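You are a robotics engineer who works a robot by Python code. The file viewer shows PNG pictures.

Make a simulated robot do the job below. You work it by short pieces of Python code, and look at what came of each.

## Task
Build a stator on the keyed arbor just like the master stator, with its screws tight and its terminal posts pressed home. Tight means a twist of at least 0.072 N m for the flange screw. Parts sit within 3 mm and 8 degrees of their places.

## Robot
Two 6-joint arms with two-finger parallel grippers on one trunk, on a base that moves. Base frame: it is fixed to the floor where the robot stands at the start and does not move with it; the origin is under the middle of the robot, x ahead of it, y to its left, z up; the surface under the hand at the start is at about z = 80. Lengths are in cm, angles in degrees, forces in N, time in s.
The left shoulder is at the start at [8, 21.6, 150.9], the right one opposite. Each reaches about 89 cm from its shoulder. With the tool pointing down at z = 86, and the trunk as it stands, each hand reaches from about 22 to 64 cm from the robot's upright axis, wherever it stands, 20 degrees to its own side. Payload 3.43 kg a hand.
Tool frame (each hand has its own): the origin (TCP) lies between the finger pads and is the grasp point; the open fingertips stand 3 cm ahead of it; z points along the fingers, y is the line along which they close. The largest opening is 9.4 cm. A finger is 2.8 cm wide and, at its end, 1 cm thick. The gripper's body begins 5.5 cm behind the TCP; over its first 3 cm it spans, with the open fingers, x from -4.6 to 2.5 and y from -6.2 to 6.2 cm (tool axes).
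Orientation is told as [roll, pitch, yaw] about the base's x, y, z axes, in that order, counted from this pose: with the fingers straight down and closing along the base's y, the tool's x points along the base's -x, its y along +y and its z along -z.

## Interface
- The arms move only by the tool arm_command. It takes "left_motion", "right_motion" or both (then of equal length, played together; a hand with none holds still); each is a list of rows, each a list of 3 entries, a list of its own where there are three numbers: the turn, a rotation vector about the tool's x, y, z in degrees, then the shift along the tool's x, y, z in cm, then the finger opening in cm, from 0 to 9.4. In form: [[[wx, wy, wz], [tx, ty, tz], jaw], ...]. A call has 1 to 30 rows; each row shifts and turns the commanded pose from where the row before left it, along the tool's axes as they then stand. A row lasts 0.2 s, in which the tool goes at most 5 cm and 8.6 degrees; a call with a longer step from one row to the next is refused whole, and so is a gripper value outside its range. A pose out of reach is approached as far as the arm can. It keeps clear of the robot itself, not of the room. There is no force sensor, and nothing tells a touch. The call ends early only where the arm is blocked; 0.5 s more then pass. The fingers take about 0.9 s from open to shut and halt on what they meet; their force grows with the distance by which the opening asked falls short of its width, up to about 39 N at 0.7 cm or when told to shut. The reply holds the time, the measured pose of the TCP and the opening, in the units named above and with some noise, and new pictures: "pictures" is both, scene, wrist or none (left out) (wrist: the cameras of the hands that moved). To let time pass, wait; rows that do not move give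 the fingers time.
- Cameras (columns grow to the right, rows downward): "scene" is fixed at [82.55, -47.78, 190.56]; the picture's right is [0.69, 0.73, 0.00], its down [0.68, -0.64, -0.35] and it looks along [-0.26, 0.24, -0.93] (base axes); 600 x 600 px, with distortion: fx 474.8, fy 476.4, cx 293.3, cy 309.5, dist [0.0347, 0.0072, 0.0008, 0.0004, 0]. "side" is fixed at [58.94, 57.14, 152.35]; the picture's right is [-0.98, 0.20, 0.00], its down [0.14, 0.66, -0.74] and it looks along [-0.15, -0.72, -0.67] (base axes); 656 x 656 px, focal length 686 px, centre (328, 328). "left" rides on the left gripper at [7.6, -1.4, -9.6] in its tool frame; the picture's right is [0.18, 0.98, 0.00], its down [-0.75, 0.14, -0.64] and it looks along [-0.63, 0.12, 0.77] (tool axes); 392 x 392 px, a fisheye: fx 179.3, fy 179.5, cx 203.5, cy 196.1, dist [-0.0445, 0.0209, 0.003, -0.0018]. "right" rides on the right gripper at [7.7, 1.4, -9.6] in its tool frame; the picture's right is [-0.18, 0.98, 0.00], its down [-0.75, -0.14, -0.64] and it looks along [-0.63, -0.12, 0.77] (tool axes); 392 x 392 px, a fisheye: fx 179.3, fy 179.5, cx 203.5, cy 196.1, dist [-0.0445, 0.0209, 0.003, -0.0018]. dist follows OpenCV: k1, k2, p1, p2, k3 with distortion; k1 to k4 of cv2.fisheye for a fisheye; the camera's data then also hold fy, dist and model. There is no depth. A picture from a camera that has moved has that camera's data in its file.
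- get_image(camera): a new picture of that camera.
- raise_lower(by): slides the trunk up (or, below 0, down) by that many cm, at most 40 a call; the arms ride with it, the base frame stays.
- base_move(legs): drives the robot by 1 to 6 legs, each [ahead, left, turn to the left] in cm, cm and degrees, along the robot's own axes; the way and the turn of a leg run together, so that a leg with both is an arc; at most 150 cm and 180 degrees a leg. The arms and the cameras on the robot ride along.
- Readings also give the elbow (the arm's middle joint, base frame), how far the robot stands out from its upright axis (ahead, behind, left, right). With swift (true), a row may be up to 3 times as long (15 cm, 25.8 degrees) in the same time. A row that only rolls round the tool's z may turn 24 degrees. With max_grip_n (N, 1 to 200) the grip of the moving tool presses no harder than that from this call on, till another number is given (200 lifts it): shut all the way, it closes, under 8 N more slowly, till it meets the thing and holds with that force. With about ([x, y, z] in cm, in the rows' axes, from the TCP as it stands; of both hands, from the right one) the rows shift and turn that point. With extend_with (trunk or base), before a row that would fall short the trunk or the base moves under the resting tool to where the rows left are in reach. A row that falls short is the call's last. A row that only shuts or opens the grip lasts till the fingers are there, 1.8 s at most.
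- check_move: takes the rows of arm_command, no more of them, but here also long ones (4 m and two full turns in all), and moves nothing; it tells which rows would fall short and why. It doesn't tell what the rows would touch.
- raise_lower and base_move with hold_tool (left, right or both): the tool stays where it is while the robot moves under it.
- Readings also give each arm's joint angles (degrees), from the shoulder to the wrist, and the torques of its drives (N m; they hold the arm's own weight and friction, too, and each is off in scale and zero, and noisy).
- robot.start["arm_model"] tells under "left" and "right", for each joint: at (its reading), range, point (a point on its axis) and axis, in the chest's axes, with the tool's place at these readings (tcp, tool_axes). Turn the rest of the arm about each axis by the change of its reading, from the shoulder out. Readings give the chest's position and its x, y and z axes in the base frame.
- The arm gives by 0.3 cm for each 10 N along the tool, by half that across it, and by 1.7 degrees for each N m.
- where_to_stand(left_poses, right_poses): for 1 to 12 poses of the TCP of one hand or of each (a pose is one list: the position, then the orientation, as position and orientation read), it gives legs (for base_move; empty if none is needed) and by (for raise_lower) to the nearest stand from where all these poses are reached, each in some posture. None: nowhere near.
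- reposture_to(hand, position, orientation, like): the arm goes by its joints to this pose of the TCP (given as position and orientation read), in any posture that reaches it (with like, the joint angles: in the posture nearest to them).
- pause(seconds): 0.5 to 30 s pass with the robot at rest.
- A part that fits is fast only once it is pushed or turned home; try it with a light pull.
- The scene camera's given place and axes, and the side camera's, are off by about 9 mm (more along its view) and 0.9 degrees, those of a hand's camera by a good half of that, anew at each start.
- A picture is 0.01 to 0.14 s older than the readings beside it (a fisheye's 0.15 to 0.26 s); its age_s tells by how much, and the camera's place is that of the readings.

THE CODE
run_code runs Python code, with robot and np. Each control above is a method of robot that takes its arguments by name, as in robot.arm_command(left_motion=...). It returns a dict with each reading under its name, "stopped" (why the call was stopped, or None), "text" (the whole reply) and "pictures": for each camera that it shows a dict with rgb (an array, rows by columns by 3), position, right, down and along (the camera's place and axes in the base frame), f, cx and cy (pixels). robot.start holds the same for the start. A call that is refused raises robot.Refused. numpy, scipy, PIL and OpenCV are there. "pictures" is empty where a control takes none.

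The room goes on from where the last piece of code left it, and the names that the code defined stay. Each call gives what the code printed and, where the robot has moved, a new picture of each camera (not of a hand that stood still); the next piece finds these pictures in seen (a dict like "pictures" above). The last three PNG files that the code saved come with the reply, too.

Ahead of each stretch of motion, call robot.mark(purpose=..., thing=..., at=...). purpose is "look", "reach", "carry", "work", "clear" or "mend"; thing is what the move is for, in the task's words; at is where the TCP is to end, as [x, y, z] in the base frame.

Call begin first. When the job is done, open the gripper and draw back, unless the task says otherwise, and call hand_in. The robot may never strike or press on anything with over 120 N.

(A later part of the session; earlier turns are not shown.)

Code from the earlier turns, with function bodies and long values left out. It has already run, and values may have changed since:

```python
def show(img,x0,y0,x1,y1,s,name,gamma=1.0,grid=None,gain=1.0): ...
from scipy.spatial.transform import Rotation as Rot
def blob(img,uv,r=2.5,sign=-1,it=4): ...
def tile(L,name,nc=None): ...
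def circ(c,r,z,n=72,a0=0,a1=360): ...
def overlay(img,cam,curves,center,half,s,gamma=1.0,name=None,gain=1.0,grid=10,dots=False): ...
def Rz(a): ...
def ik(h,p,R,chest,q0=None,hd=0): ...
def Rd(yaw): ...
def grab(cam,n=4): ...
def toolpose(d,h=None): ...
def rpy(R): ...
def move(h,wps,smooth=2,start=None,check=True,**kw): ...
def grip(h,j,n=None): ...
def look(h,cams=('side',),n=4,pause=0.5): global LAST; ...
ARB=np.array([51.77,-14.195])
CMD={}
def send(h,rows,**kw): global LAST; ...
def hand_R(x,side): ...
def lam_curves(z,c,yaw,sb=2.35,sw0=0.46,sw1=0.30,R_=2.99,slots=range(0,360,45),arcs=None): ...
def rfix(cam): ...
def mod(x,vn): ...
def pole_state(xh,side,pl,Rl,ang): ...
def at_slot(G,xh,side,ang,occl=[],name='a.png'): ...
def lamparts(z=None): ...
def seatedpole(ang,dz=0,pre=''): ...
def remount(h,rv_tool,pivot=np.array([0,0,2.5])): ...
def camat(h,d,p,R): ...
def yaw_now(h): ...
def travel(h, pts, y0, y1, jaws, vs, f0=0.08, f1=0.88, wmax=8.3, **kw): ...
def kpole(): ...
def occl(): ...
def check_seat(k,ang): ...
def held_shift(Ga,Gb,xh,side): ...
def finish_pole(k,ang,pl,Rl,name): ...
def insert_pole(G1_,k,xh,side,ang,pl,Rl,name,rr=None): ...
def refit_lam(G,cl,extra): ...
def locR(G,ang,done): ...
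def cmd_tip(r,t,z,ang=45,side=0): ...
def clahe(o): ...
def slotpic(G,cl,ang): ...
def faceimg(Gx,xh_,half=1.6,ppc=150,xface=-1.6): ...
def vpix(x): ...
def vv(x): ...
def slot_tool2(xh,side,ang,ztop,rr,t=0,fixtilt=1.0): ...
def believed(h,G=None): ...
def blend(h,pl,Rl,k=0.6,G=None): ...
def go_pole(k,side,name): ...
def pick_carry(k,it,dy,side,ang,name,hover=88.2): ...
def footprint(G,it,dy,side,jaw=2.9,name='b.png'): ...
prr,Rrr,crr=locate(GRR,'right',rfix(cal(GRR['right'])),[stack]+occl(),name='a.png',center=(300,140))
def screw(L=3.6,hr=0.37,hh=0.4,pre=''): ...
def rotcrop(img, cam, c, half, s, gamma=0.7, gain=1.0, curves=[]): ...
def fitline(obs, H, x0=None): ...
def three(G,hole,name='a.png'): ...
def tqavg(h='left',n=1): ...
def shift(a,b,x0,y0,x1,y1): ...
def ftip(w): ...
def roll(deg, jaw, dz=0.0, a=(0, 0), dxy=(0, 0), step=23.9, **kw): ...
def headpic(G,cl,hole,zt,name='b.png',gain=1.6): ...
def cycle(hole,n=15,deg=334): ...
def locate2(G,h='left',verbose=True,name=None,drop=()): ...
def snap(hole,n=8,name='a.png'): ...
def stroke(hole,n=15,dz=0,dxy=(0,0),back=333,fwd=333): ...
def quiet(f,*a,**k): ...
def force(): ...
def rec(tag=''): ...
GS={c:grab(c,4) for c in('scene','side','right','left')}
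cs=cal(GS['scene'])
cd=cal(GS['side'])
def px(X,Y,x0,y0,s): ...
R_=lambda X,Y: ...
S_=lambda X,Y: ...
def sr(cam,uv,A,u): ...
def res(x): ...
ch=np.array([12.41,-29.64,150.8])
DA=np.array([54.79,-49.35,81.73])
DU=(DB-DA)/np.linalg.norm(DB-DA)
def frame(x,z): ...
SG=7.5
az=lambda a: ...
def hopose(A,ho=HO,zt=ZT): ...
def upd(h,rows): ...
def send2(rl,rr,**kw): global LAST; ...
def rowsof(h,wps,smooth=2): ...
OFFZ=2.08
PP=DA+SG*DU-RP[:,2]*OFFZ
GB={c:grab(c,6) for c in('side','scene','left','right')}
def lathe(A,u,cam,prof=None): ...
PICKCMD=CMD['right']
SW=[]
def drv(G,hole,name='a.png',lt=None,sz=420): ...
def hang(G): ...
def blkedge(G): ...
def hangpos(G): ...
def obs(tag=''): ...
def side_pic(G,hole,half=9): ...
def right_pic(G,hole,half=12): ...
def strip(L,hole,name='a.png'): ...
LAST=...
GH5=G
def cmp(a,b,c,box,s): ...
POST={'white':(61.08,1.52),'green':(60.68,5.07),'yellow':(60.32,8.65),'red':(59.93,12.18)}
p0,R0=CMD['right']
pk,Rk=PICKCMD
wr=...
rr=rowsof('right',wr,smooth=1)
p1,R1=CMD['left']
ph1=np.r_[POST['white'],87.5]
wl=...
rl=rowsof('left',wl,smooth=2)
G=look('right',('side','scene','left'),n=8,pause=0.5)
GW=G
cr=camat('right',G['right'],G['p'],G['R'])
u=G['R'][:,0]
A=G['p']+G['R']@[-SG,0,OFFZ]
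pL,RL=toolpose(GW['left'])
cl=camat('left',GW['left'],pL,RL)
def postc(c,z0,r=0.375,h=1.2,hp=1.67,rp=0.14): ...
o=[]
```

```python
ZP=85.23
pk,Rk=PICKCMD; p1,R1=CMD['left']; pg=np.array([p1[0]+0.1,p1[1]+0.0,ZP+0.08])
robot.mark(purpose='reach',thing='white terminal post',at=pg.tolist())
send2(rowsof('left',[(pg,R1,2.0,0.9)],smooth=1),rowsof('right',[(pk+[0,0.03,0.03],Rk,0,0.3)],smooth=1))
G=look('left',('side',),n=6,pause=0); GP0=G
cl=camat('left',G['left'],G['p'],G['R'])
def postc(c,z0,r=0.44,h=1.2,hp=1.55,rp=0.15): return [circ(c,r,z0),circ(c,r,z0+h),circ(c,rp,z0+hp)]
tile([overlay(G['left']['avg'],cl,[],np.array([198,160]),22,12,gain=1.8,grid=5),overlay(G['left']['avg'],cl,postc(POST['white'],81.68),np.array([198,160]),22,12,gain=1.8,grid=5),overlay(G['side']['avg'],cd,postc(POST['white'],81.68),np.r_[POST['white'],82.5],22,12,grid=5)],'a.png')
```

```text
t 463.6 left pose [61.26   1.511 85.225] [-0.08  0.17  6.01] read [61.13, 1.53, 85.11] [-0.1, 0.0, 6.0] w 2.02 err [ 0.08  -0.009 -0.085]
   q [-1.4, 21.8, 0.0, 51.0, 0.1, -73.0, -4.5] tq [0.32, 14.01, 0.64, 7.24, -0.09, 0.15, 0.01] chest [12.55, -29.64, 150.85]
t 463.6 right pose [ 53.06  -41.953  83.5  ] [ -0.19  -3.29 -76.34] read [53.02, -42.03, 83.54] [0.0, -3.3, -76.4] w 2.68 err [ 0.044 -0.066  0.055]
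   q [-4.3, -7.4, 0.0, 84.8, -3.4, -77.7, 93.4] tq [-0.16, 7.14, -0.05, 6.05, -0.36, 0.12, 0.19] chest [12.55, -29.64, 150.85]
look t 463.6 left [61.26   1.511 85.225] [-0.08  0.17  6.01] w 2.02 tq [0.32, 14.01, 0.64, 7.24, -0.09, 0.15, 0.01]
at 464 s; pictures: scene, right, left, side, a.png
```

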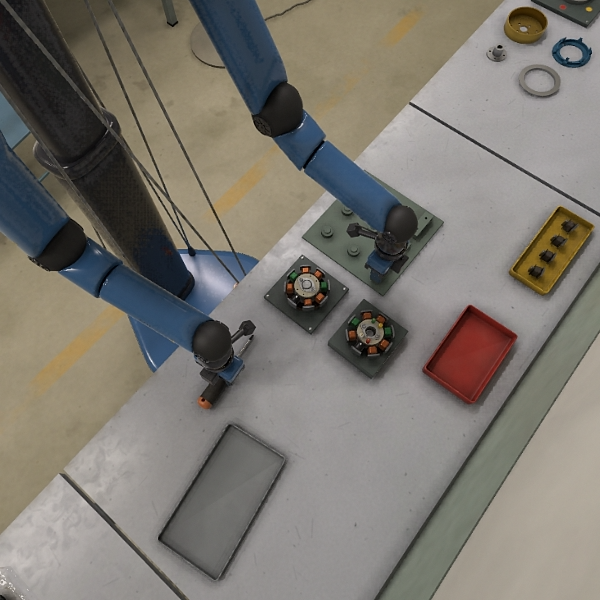

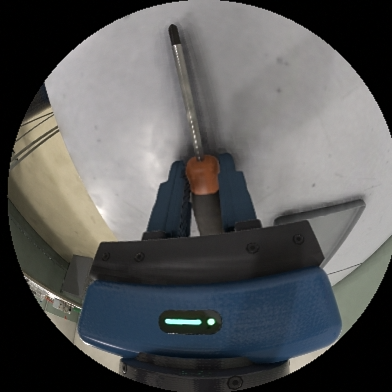

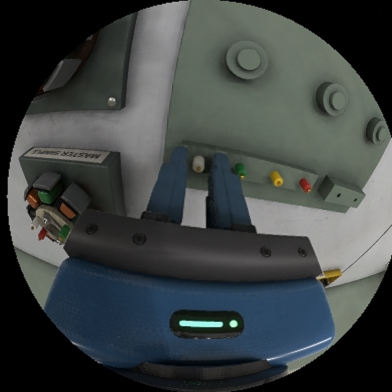

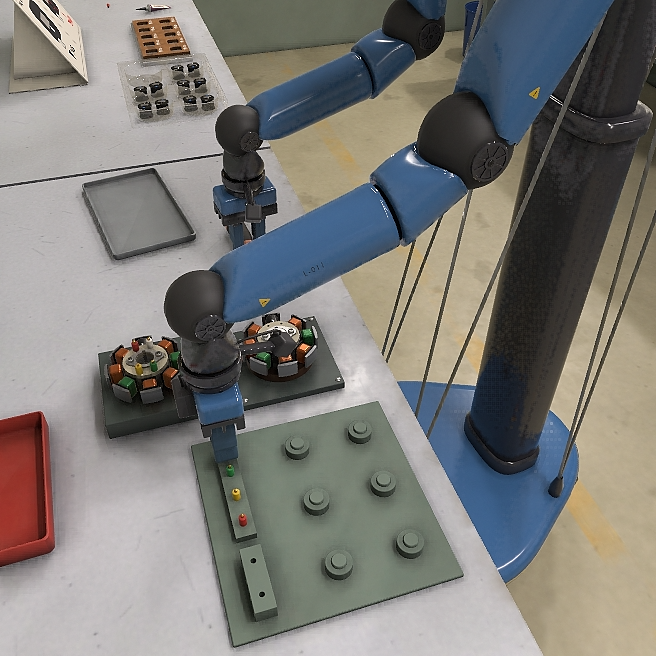

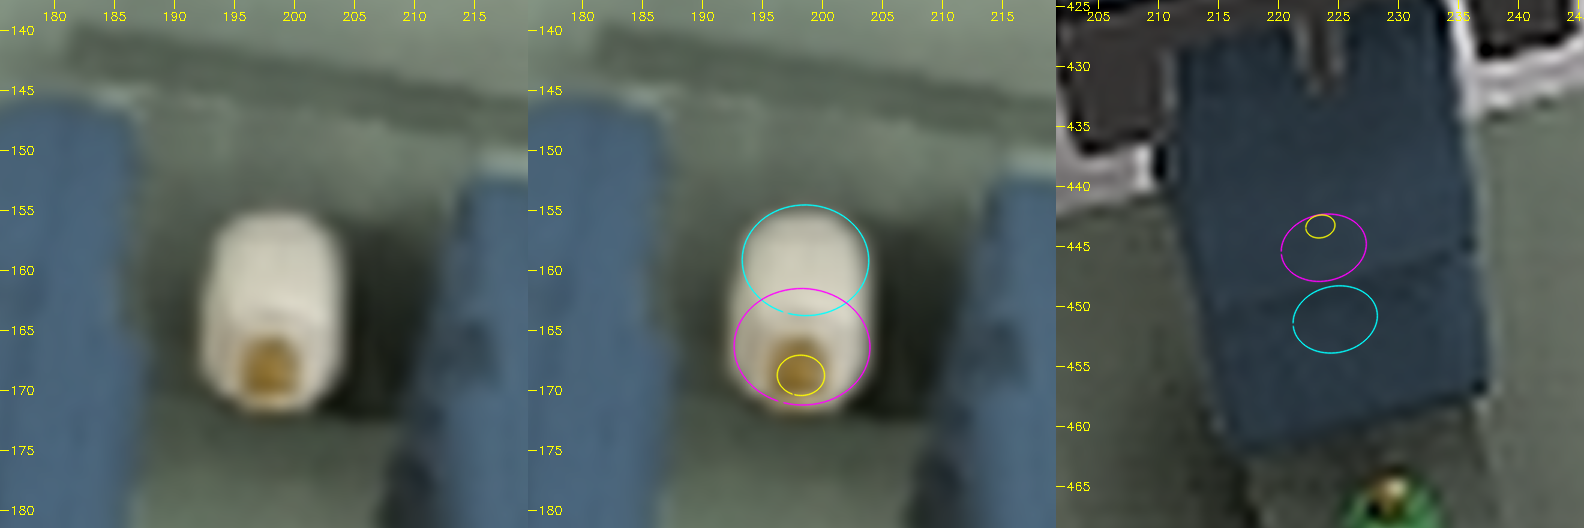

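```python
BZ=85.8
def bhole(c,yaw): return {k:np.r_[np.array(c)+(Rz(yaw)@np.r_[sx*0.957,sy*2.31,0])[:2],BZ] for k,(sx,sy) in dict(red=(1,-1),white=(-1,-1),yellow=(1,1),green=(-1,1)).items()}
B0=bhole((51.82,-14.18),5.8)
for nm,g in(('GB',GB),('GH5',GH5)):
    for c,cam in(('side',cd),('scene',cs)):
        out={}
        for k,H in B0.items():
            uv=blob(g[c]['avg'],cam.proj(H),1.6 if c=='side' else 1.2); out[k]=(cam.onz(uv,BZ)[:2].round(3).tolist(),uv.round(2).tolist())
        print(nm,c,out)
print({k:v[:2].round(3).tolist() for k,v in B0.items()})
robot.mark(purpose='reach',thing='white terminal post',at=CMD['left'][0].tolist())
send2([[[0,0,0],[0,0,0],0]],[[[0,0,0],[0,0,0],4.6]],max_grip_n=30)
G=look('left',('side','scene','right'),n=6,pause=0); GP1=G
cl=camat('left',G['left'],G['p'],G['R']); cr=camat('right',G['right'],*toolpose(G['right']))
tile([overlay(G['left']['avg'],cl,[],np.array([198,160]),22,12,gain=1.8,grid=5),overlay(G['right']['avg'],cr,[lathe(DA,DU,cr)],np.array([196,120]),110,2.4),overlay(G['scene']['avg'],cs,[lathe(DA,DU,cs)],PP,52,5.08)],'a.png')
```

```text
GB side {'red': ([52.988, -16.34], [267.52, 325.61]), 'white': ([51.082, -16.526], [280.55, 323.0]), 'yellow': ([52.543, -11.778], [275.18, 346.81]), 'green': ([50.659, -11.935], [288.49, 344.2])}
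GB scene {'red': ([52.932, -16.429], [303.07, 294.0]), 'white': ([51.042, -16.548], [297.06, 289.0]), 'yellow': ([52.525, -11.795], [315.77, 280.15]), 'green': ([50.728, -11.931], [310.0, 275.57])}
GH5 side {'red': ([52.962, -16.369], [267.66, 325.45]), 'white': ([51.057, -16.508], [280.74, 323.06]), 'yellow': ([52.629, -11.791], [274.55, 346.84]), 'green': ([50.72, -11.922], [288.08, 344.32])}
GH5 scene {'red': ([52.921, -16.44], [303.0, 294.0]), 'white': ([50.955, -16.742], [296.21, 289.29]), 'yellow': ([52.618, -11.813], [316.0, 280.46]), 'green': ([50.765, -11.968], [310.0, 275.77])}
{'red': [53.006, -16.381], 'white': [51.101, -16.575], 'yellow': [52.539, -11.785], 'green': [50.634, -11.979]}
t 464.6 left pose [61.259  1.485 85.265] [-0.06  0.18  6.01] read [61.13, 1.5, 85.16] [-0.1, 0.1, 6.0] w 0.75 err [ 0.079 -0.035 -0.045]
   q [-1.4, 21.8, 0.0, 51.2, 0.1, -73.1, -4.5] tq [-0.13, 14.11, 0.74, 6.75, -0.16, 0.11, 0.06] chest [12.57, -29.68, 150.85]
t 464.6 right pose [ 53.071 -41.951  83.469] [ -0.18  -3.28 -76.34] read [53.04, -42.03, 83.51] [0.0, -3.3, -76.4] w 4.57 err [ 0.056 -0.065  0.024]
   q [-4.4, -7.4, 0.0, 84.8, -3.4, -77.7, 93.5] tq [-0.19, 7.25, 0.03, 6.62, -0.38, 0.02, 0.27] chest [12.57, -29.68, 150.85]
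look t 464.6 left [61.259  1.485 85.265] [-0.06  0.18  6.01] w 0.75 tq [-0.13, 14.11, 0.74, 6.75, -0.16, 0.11, 0.06]
at 465 s; pictures: scene, right, left, side, a.png
```

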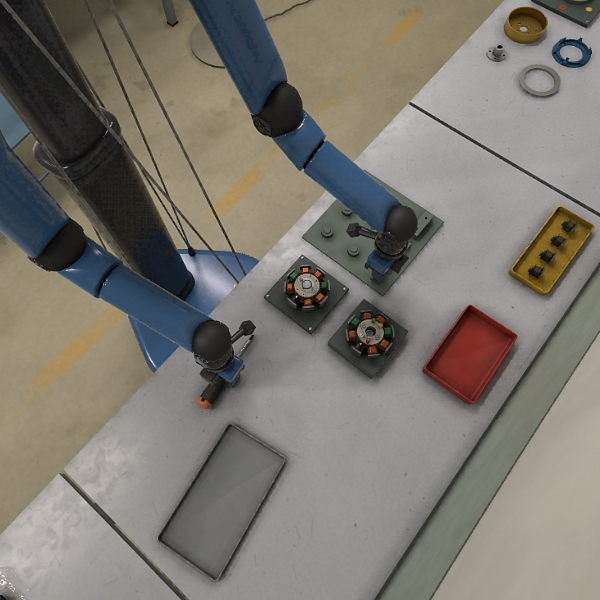

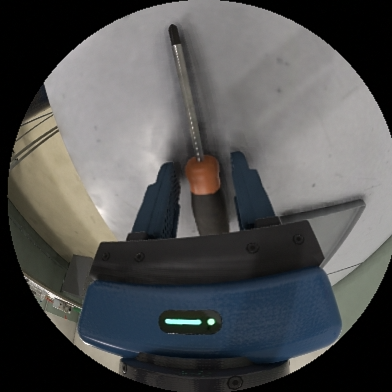

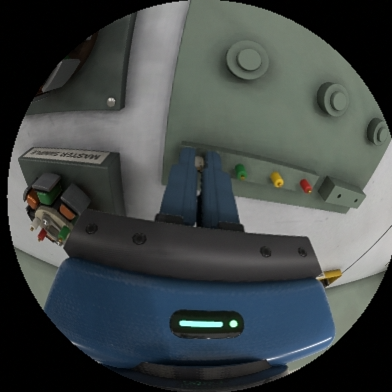

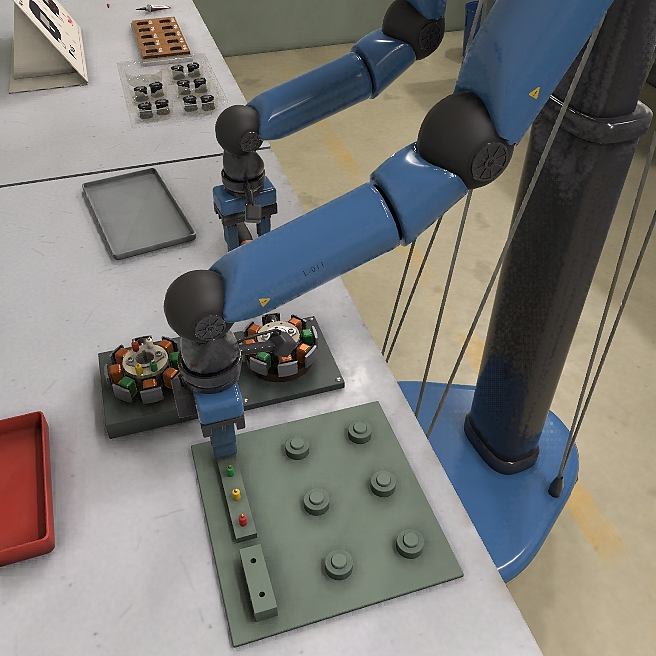

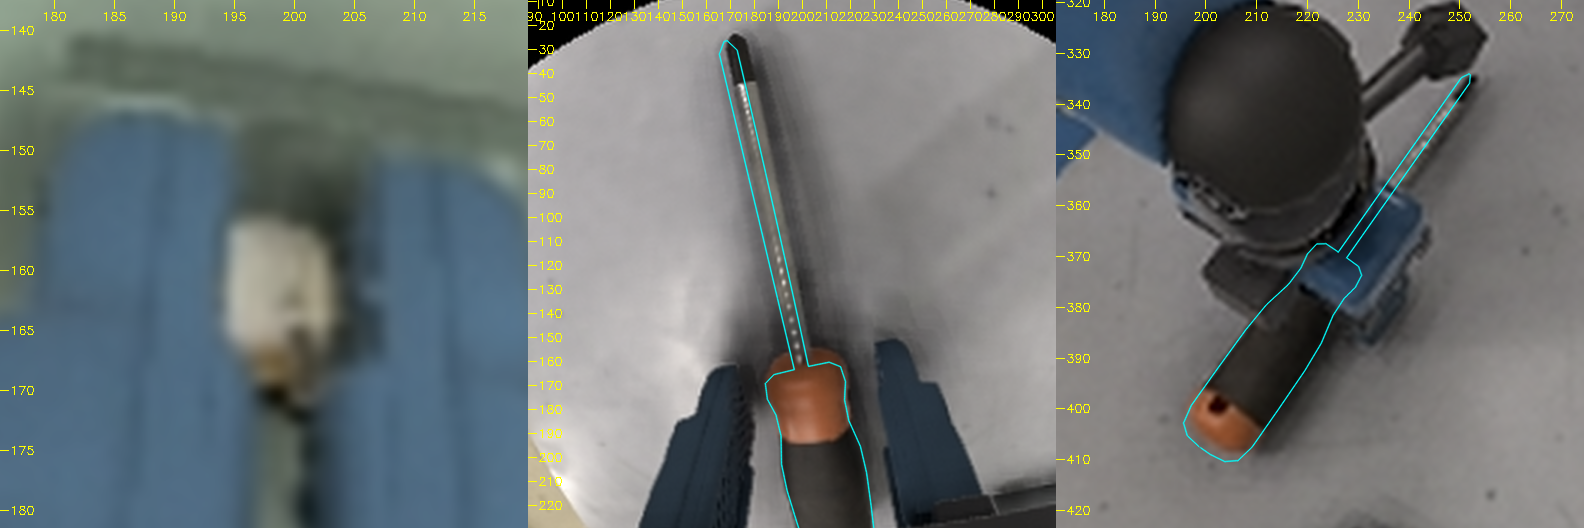

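```python
BH=bhole((51.84,-14.15),4.6); print({k:v[:2].round(3).tolist() for k,v in BH.items()})
def carry_rows(k,off,zh=90.9):
    p0,R0=CMD['left']; pt=np.r_[BH[k][:2]+off,zh]; d=pt-p0; d[2]=0; d/=np.linalg.norm(d)
    return rowsof('left',[(p0+[0,0,0.5],R0,0,0.5),(p0+[0,0,2.2],R0,0,0.9),(np.r_[(p0+2.5*d)[:2],91.0],R0,0,2.3),(np.r_[(p0+7*d)[:2],92.8],R0,0,3.0),(np.r_[(pt-3.5*d)[:2],92.8],R0,0,3.2),(pt+[0,0,0.7],R0,0,2.0),(pt,R0,0,0.7)],smooth=2),pt
rl,pt=carry_rows('white',[0.10,0.0])
pr,Rr=CMD['right']; ROBS=np.array([[-0.94,-0.321,-0.117],[-0.342,0.883,0.321],[0,0.342,-0.94]]); ROBS=Rot.from_matrix(ROBS).as_matrix(); POBS=np.array([55,-32.5,88.])
rr=rowsof('right',[(pr+[0,0,4.2],Rr,4.6,1.4),(POBS,ROBS,2.7,3,8.3)],smooth=2); print(len(rl),len(rr))
robot.mark(purpose='carry',thing='white terminal post',at=np.r_[pt[:2],89.35].tolist())
send2(rl,rr)
G=look('left',('side','right'),n=12,pause=0.5); G['side']=grab('side',10); GQ=G
print('right cam shift vs before',shift(GS['right']['avg'],G['right']['avg'],250,78,300,195),shift(GS['right']['avg'],G['right']['avg'],340,90,375,140))
def view3(G,k,name='a.png',over=None):
    H=BH[k]; cl=camat('left',G['left'],G['p'],G['R']); o=[];o2=[]
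    for c,cam,half,g in(('right',crr,14,1.6),('side',cd,14,1.1),('left',cl,16,1.5)):
        cen=H+[0,0,0.8]
        o.append(overlay(G[c]['avg'],cam,[],cen,half,270/half,gain=g,grid=5))
        o2.append(overlay(G[c]['avg'],cam,[circ(h,0.13,BZ) for h in BH.values()]+(over or []),cen,half,270/half,gain=g,grid=5))
    tile(o+o2,name,3)
view3(G,'white')
```

```text
{'red': [52.979, -16.376], 'white': [51.071, -16.529], 'yellow': [52.609, -11.771], 'green': [50.701, -11.924]}
16 17
t 468.7 left pose [ 51.098 -16.583  90.952] [-0.06  0.2   6.19] read [51.18, -16.38, 90.96] [-0.1, 0.1, 6.0] w 0.74 err [-0.073 -0.054  0.052]
   q [-27.1, 1.8, 0.0, 88.8, 0.1, -90.7, 21.2] tq [0.16, 9.16, 0.71, 7.82, -0.09, 0.11, 0.03] chest [12.57, -29.67, 150.85]
t 468.7 right pose [ 54.964 -32.632  88.04 ] [19.82  0.17 19.82] read [55.06, -32.62, 87.9] [19.8, 0.1, 19.7] w 2.8 err [-0.036 -0.132  0.04 ]
   q [-5.0, -1.1, 0.0, 84.6, 19.9, -84.9, -4.9] tq [-0.26, 9.41, -0.13, 6.83, 0.04, 0.03, 0.29] chest [12.57, -29.67, 150.85]
look t 469.2 left [ 51.12  -16.584  90.953] [-0.07  0.19  6.19] w 0.74 tq [-0.08, 8.98, 0.64, 7.84, -0.08, 0.09, 0.02]
right cam shift vs before (array([ 0.48, -0.41], dtype=float32), 0.995) (array([ 0.33, -0.15], dtype=float32), 0.964)
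at 469 s; pictures: scene, right, left, side, a.png
```

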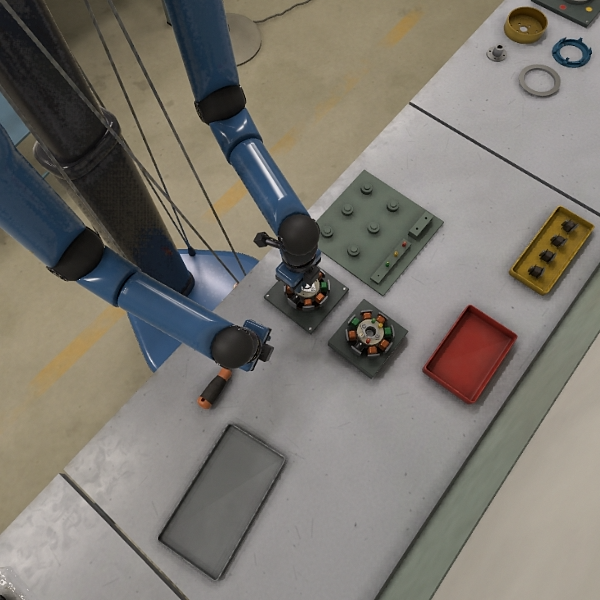

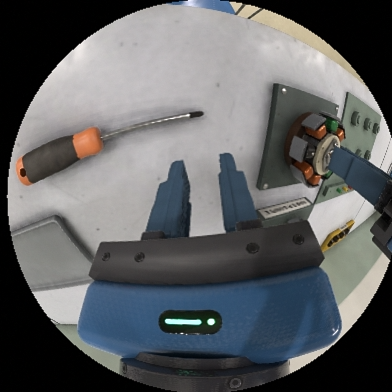

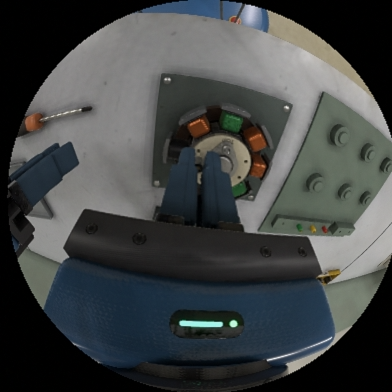

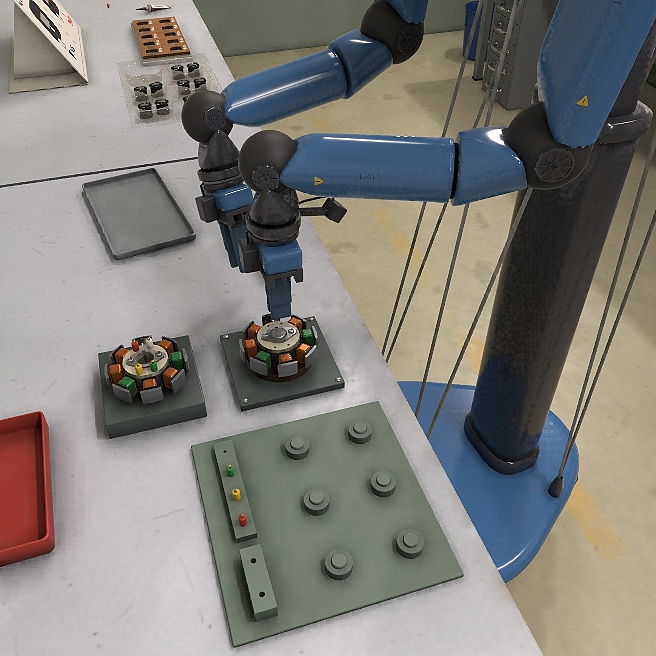

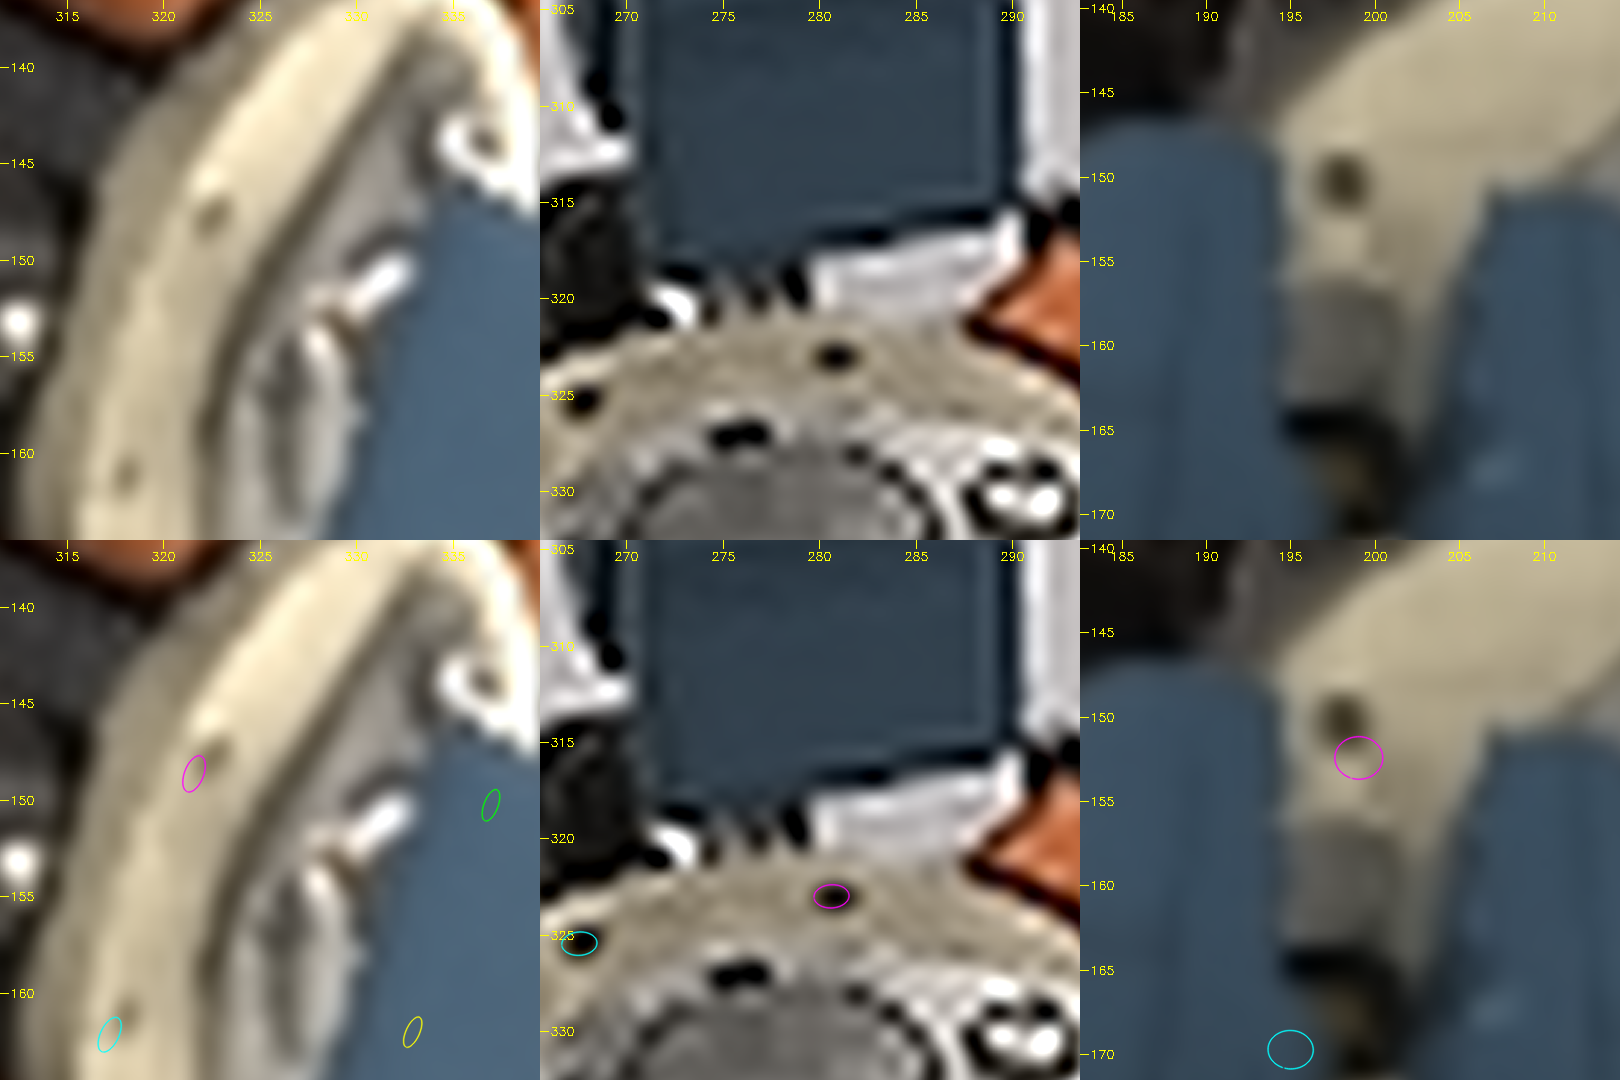

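```python
def enh(img,x0,y0,x1,y1,s,lo=None,hi=None):
    c=img[y0:y1,x0:x1]; lo=np.percentile(c,2) if lo is None else lo; hi=np.percentile(c,99) if hi is None else hi
    return show((img-lo)/(hi-lo)*255,x0,y0,x1,y1,s,None,grid=5)
G=GQ; im=G['left']['avg']
chroma=lambda im:np.repeat((128+4*(im[...,0]-im[...,2]-np.median((im[...,0]-im[...,2])[145:160,195:205])))[...,None],3,2)
tile([enh(G['right']['avg'],316,138,342,164,20),enh(GS['right']['avg'],316,138,342,164,20),enh(im,186,144,212,170,20,60,125),show(chroma(im),186,144,212,170,20,None,grid=5),enh(G['side']['avg'],268,304,294,330,20),enh(GH5['side']['avg'],268,304,294,330,20)],'a.png',3)
cl=camat('left',G['left'],G['p'],G['R'])
for z in(3.55,4.0,4.3,4.6,5.15): print(z,'left',cl.proj(G['p']+G['R']@[0.11,0,z]).round(1),'right',crr.proj(G['p']+G['R']@[0.11,0,z]).round(1),'side',cd.proj(G['p']+G['R']@[0.11,0,z]).round(1))
```

```text
3.55 left [198.1 159.8] right [331.  153.6] side [280.5 314.1]
4.0 left [198.2 157.3] right [328.3 152. ] side [280.7 316.5]
4.3 left [198.3 155.7] right [326.5 150.9] side [280.8 318.1]
4.6 left [198.4 154.2] right [324.7 149.9] side [280.9 319.7]
5.15 left [198.5 151.5] right [321.5 148. ] side [281.1 322.6]
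at 469 s; pictures: a.png
```

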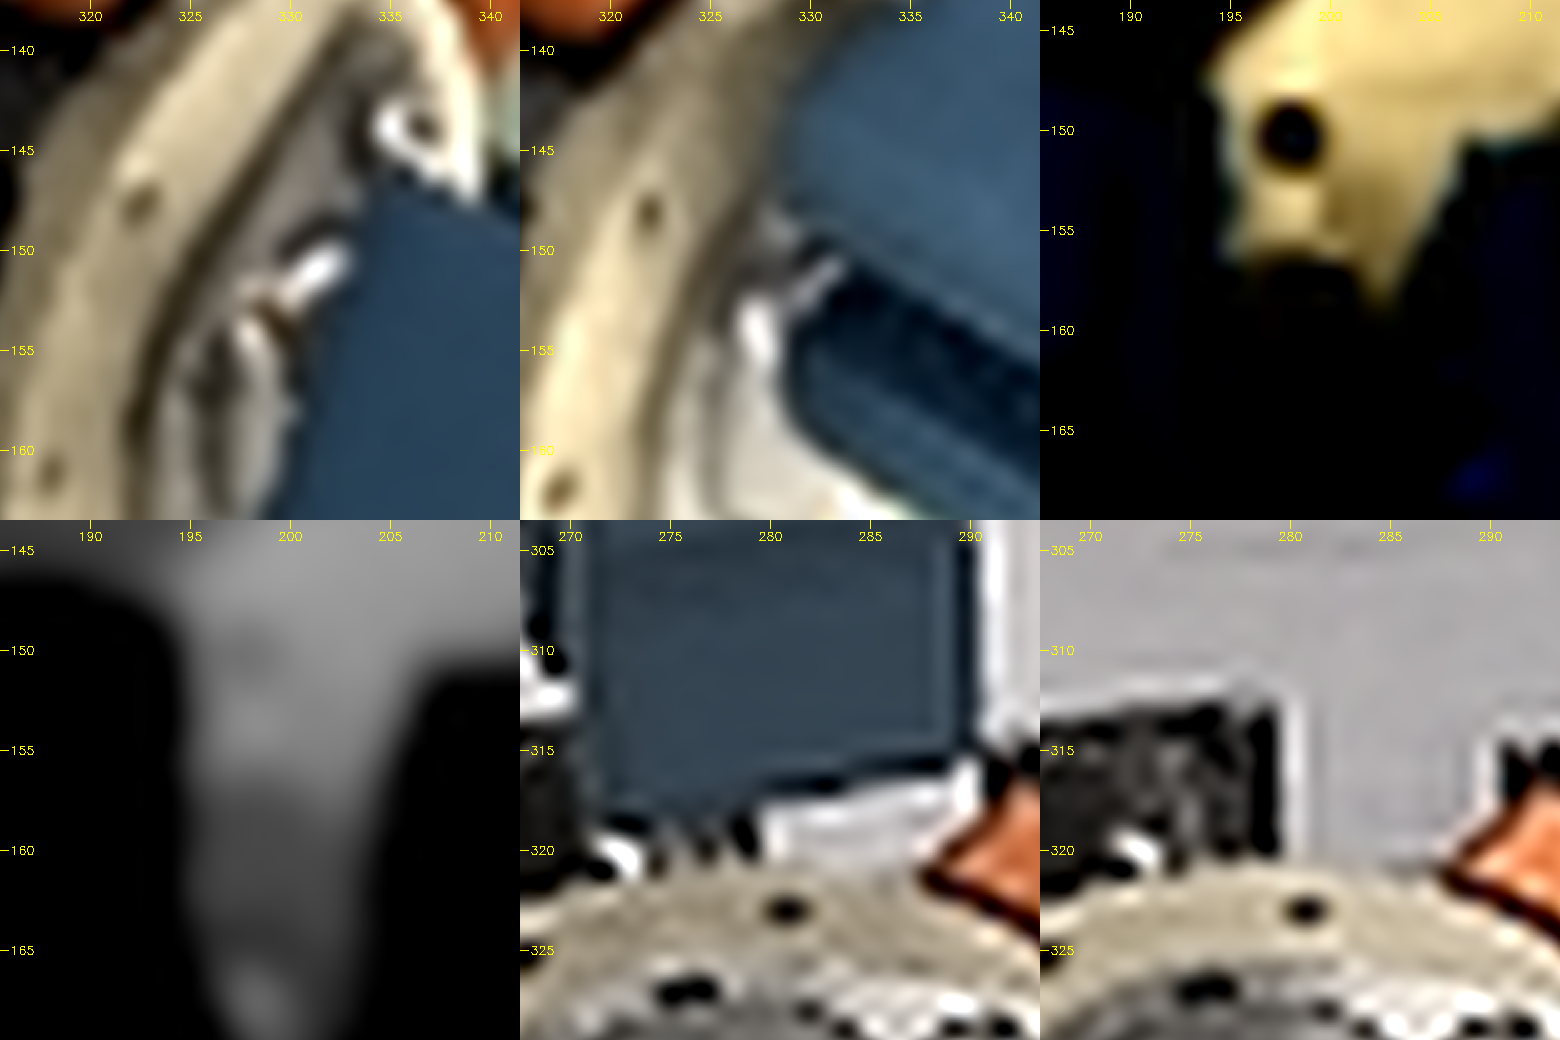

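```python
p0,R0=CMD['left']; d=np.array([-0.10,-0.04,0])
move('left',[(p0+d+[0,0,-0.3],R0,0,0.4),(p0+d+[0,0,-0.85],R0,0,0.4)],smooth=1,start=CMD['left'])
def lookp():
    G=look('left',('side','right'),n=14,pause=0.5); G['side']=grab('side',10); G['cmd']=CMD['left'][0].copy(); G['tq']=LAST['left_joint torques']; return G
def viewp(G,k,name='a.png',a=0.1):
    H=BH[k]; cl=camat('left',G['left'],G['p'],G['R']); u=crr.proj(H).round().astype(int); v=cd.proj(H).round().astype(int)
    tile([enh(G['right']['avg'],u[0]-8,u[1]-11,u[0]+16,u[1]+13,22),enh(G['side']['avg'],v[0]-12,v[1]-15,v[0]+12,v[1]+9,22),enh(G['left']['avg'],187,148,211,172,22)],name,3)
    for z in(3.55,4.0,G['p'][2]-BZ): 
        X=G['p']+G['R']@[a,0,z]; print(round(z,2),'left',cl.proj(X).round(1),'right',crr.proj(X).round(1),'side',cd.proj(X).round(1))
G=lookp(); GQ2=G; viewp(G,'white')
```

```text
t 470.2 left pose [ 50.952 -16.535  89.982] [-0.03  0.21  6.07] read [51.08, -16.62, 90.01] [-0.1, 0.0, 6.0] w 0.74 err [-0.12   0.035 -0.068]
   q [-27.3, 1.9, 0.0, 87.2, 0.1, -89.2, 21.3] tq [-0.03, 8.32, 0.79, 7.61, -0.05, 0.15, 0.0] chest [12.58, -29.67, 150.85]
look t 470.7 left [ 50.971 -16.534  89.941] [-0.03  0.21  6.07] w 0.74 tq [0.08, 9.02, 0.77, 7.94, -0.08, 0.02, 0.02]
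3.55 left [198.1 159.9] right [325.5 149. ] side [281.9 319.6]
4.0 left [198.2 157.4] right [322.9 147.5] side [282. 322.]
4.14 left [198.2 156.6] right [322.  147.1] side [282.1 322.7]
at 471 s; pictures: scene, left, side, a.png
```

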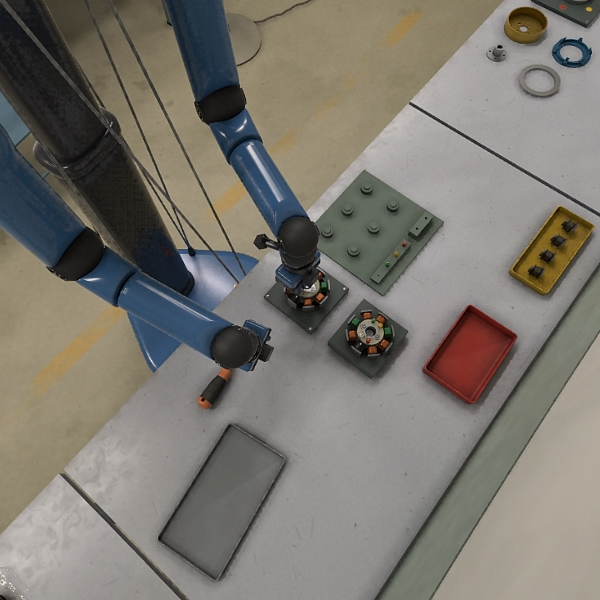

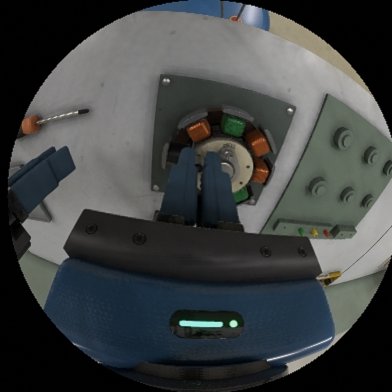

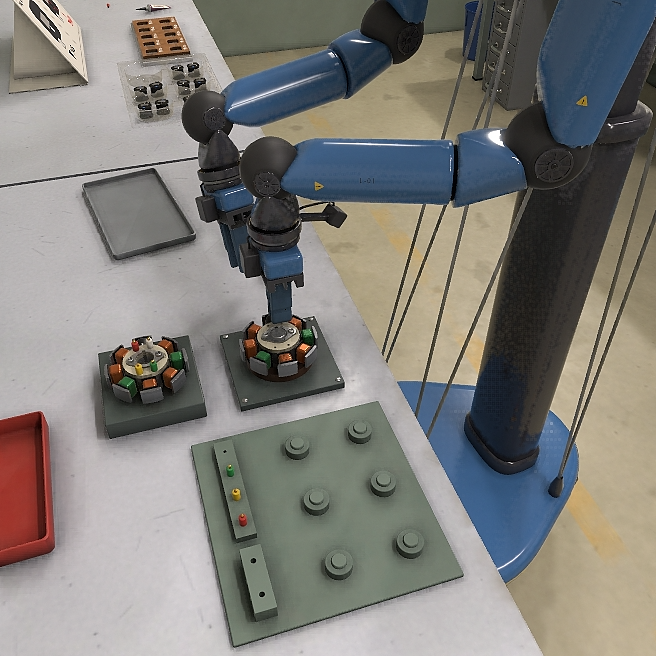

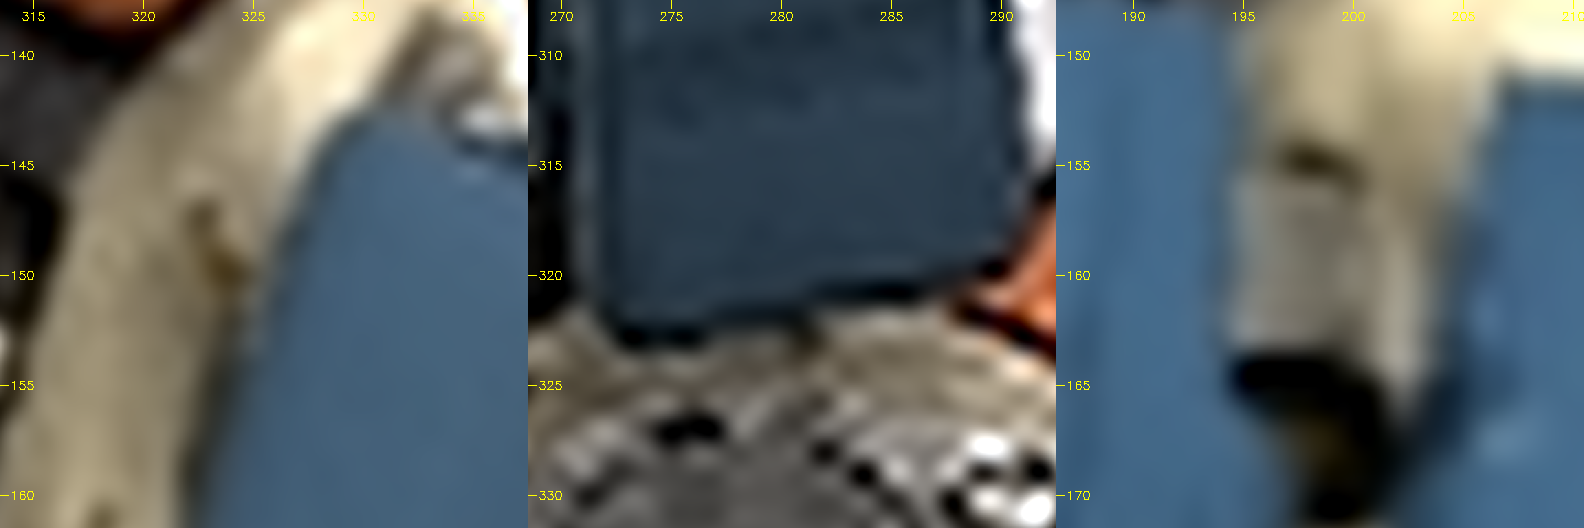

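```python
o=[]
for g,cen in((GP0,np.r_[POST['white'],83]),(GP1,np.r_[POST['white'],83]),(GQ,np.r_[BH['white'][:2],88.5]),(GQ2,np.r_[BH['white'][:2],87.8])):
    w=g['w']; cv=[g['p']+np.array([[1.4,w/2+1.0,1],[1.4,w/2+1.0,3],[-1.4,w/2+1.0,3],[-1.4,w/2+1.0,1]])@g['R'].T, g['p']+np.array([[1.4,w/2,1],[1.4,w/2,3],[-1.4,w/2,3],[-1.4,w/2,1]])@g['R'].T]
    o.append(overlay(g['side']['avg'],cd,cv,cen+[0,1,0],20,18,gain=1.6,grid=5))
tile(o,'a.png',2)
```

```text
at 471 s; pictures: a.png
```

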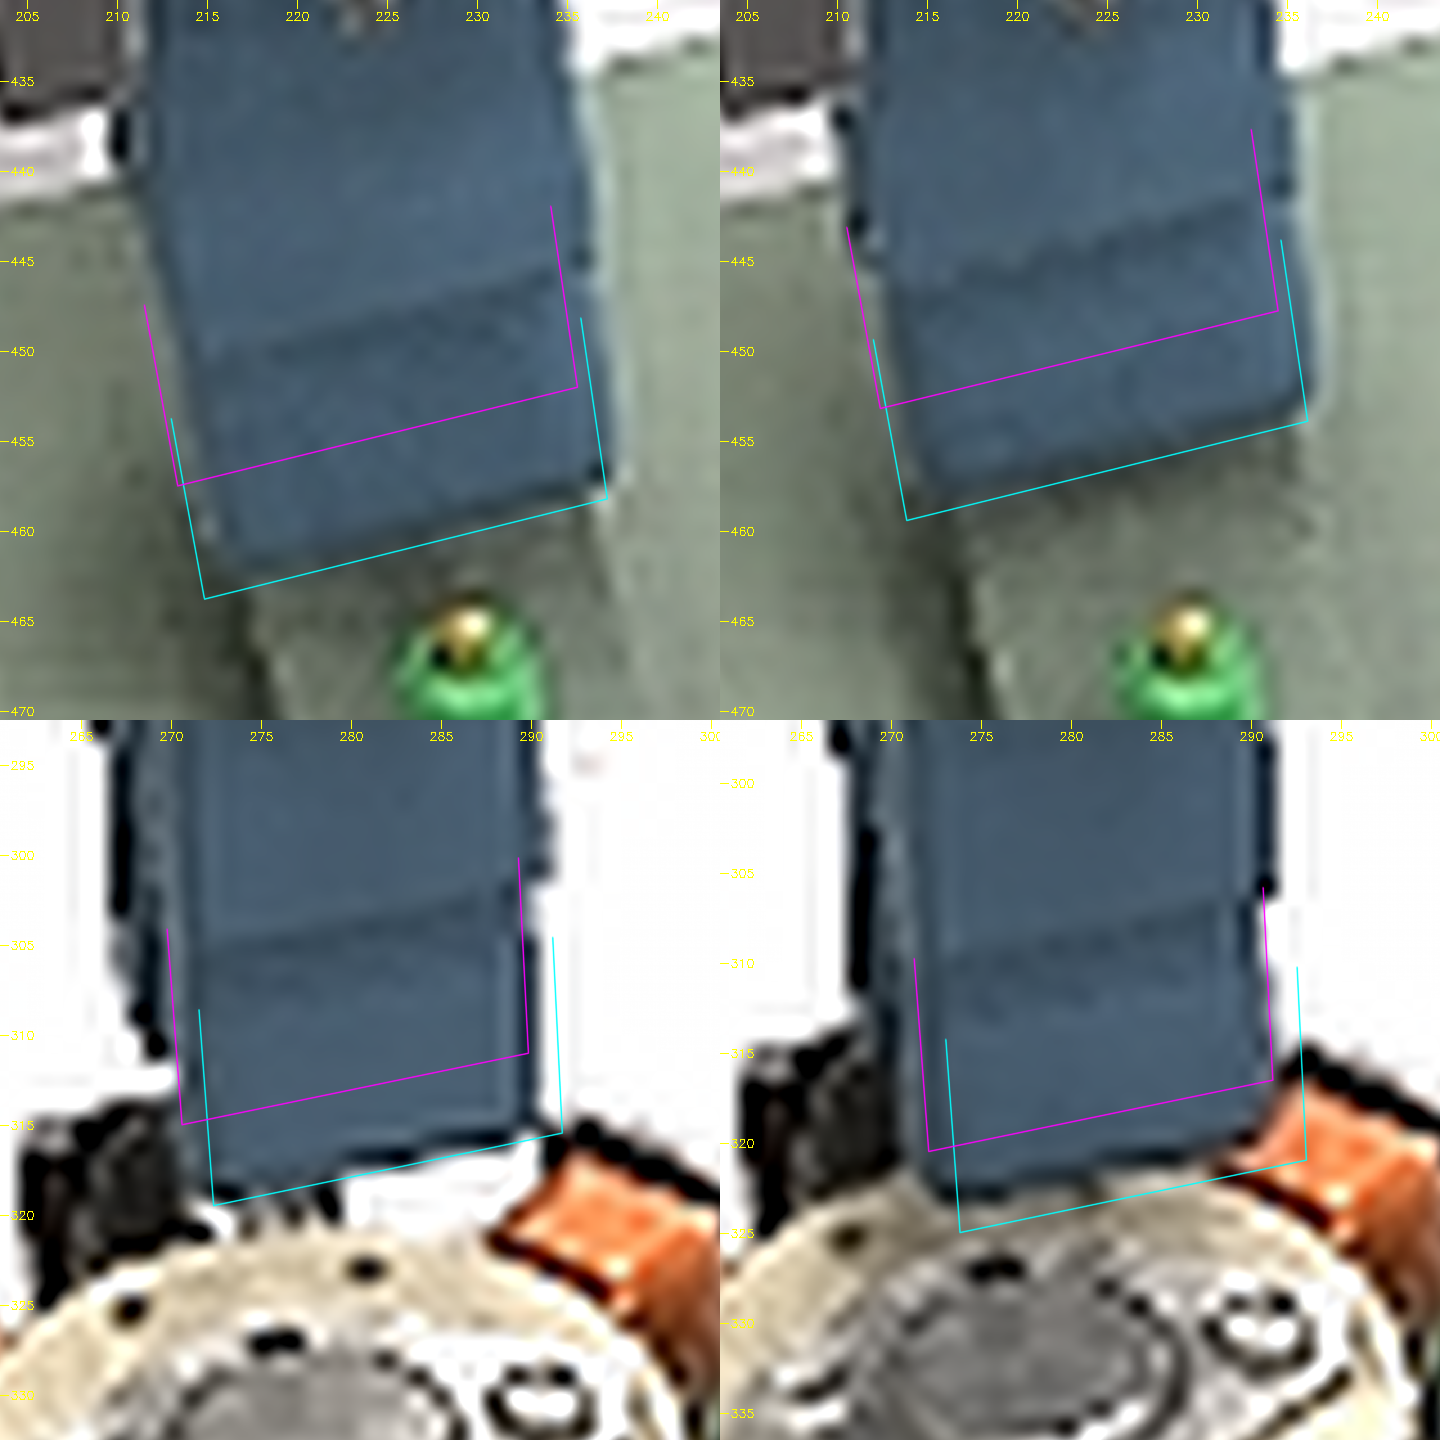

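```python
robot.mark(purpose='work',thing='white terminal post',at=np.r_[BH['white'][:2]+[0.07,0],89.35].tolist())
p0,R0=CMD['left']; d=np.array([-0.07,0.0,0])
move('left',[(p0+d+[0,0,-0.04],R0,0,0.2),(p0+d+[0,0,-0.45],R0,0,0.15)],smooth=0,start=CMD['left'])
G=lookp(); GQ3=G; viewp(G,'white')
def fshift(a,b,k):
    v=cd.proj(BH[k]).round().astype(int); return shift(a['side']['avg'],b['side']['avg'],v[0]-18,v[1]-60,v[0]+14,v[1]-16)
print(fshift(GQ,GQ2,'white'),fshift(GQ2,GQ3,'white'))
X=np.r_[BH['white'][:2],94]; print('px per cm x,y,z',[(cd.proj(X+e)-cd.proj(X)).round(2) for e in np.eye(3)])
```

```text
t 471.7 left pose [ 50.946 -16.641  89.576] [-0.07  0.24  6.07] read [51.01, -16.58, 89.53] [-0.1, 0.1, 6.0] w 0.74 err [-0.055 -0.071 -0.024]
   q [-27.3, 1.9, 0.0, 86.3, 0.1, -88.3, 21.4] tq [0.32, 9.38, 0.75, 7.55, -0.08, 0.16, 0.04] chest [12.57, -29.67, 150.85]
look t 472.2 left [ 50.959 -16.641  89.578] [-0.07  0.23  6.07] w 0.74 tq [0.14, 8.91, 0.73, 7.63, -0.08, 0.14, 0.03]
3.55 left [198.1 159.9] right [323.  147.6] side [282. 321.]
4.0 left [198.2 157.4] right [320.4 146.2] side [282.1 323.3]
3.78 left [198.2 158.6] right [321.7 146.9] side [282.  322.2]
(array([0.67, 4.9 ], dtype=float32), 0.957) (array([0.76, 2.75], dtype=float32), 0.97)
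px per cm x,y,z [array([-7.33,  0.9 ]), array([1.09, 4.5 ]), array([-0.35, -5.89])]
at 472 s; pictures: scene, left, side, a.png
```

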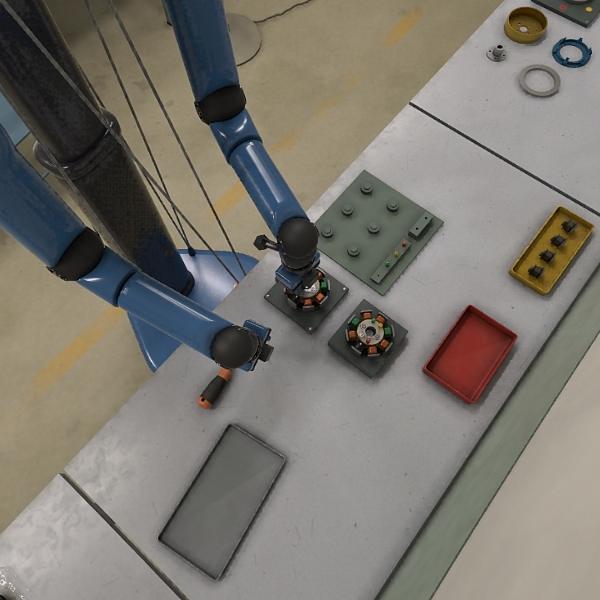

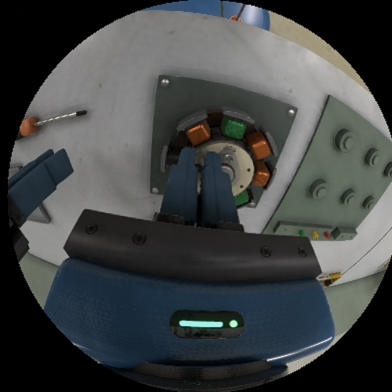

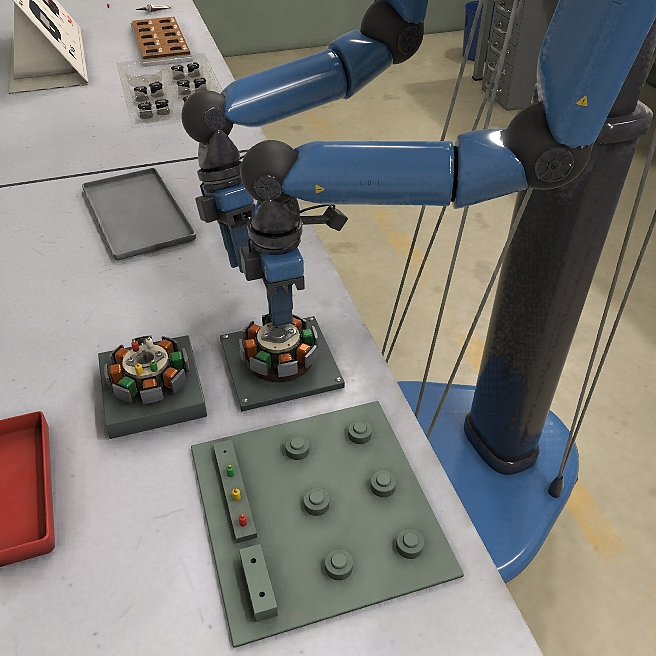

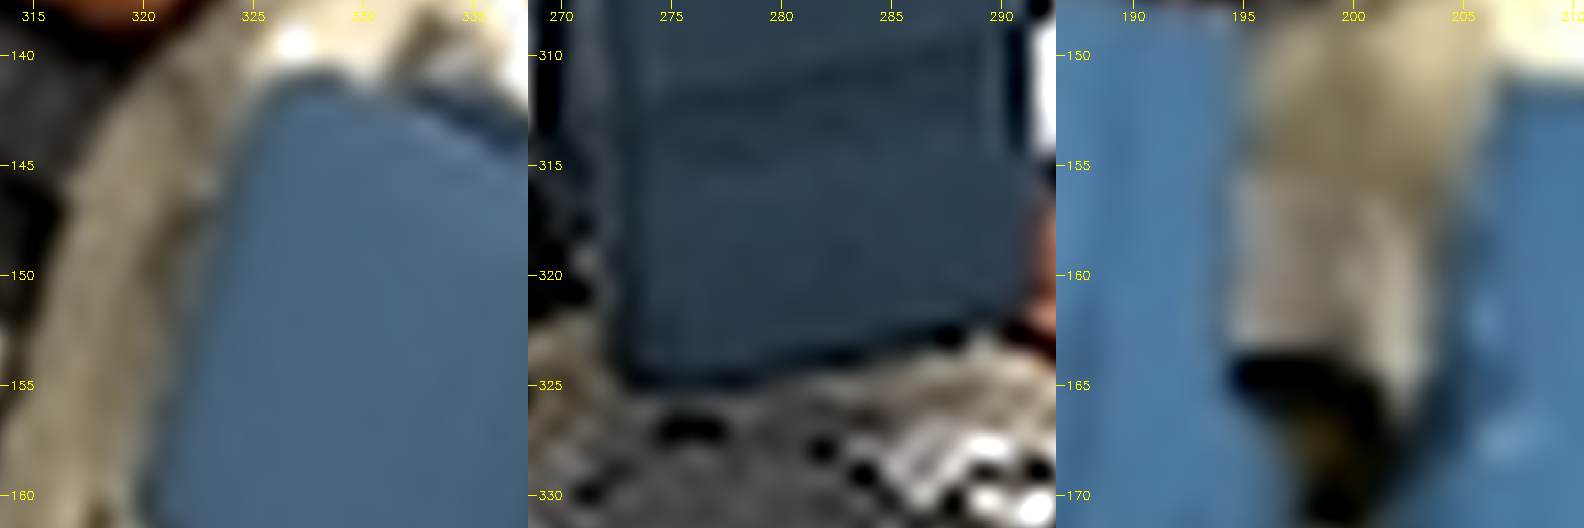

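```python
def dz(d,n=2,jaw=0,**kw):
    send('left',[[[0,0,0],[0,0,d/n],jaw]]*n,**kw); print('  dz',d,'cmd z',CMD['left'][0][2].round(2),'read',LAST['left_position'],'w',LAST['left_width'],'tq',LAST['left_joint torques'])
def inhand(a,b): return shift(a['left']['avg'],b['left']['avg'],195,158,203,170)
dz(0.95,4); G=lookp(); GQ4=G; viewp(G,'white'); print(fshift(GQ3,G,'white'),inhand(GQ3,G))
```

```text
dz 0.95 cmd z 88.65 read [50.95, -16.71, 89.26] w 0.74 tq [-0.48, 5.26, 0.86, 2.82, 0.2, 1.13, 0.05]
look t 473.6 left [ 51.038 -16.64   89.383] [-0.03  0.12  6.01] w 0.74 tq [-0.37, 5.06, 0.85, 3.15, 0.19, 1.07, 0.05]
3.55 left [198.1 159.9] right [321.7 147.6] side [281.4 322.1]
4.0 left [198.2 157.4] right [319.1 146.2] side [281.6 324.5]
3.58 left [198.1 159.7] right [321.5 147.5] side [281.5 322.3]
(array([0.42, 1.23], dtype=float32), 0.953) (array([-0.01, -0.07], dtype=float32), 0.996)
at 474 s; pictures: scene, side, a.png
```

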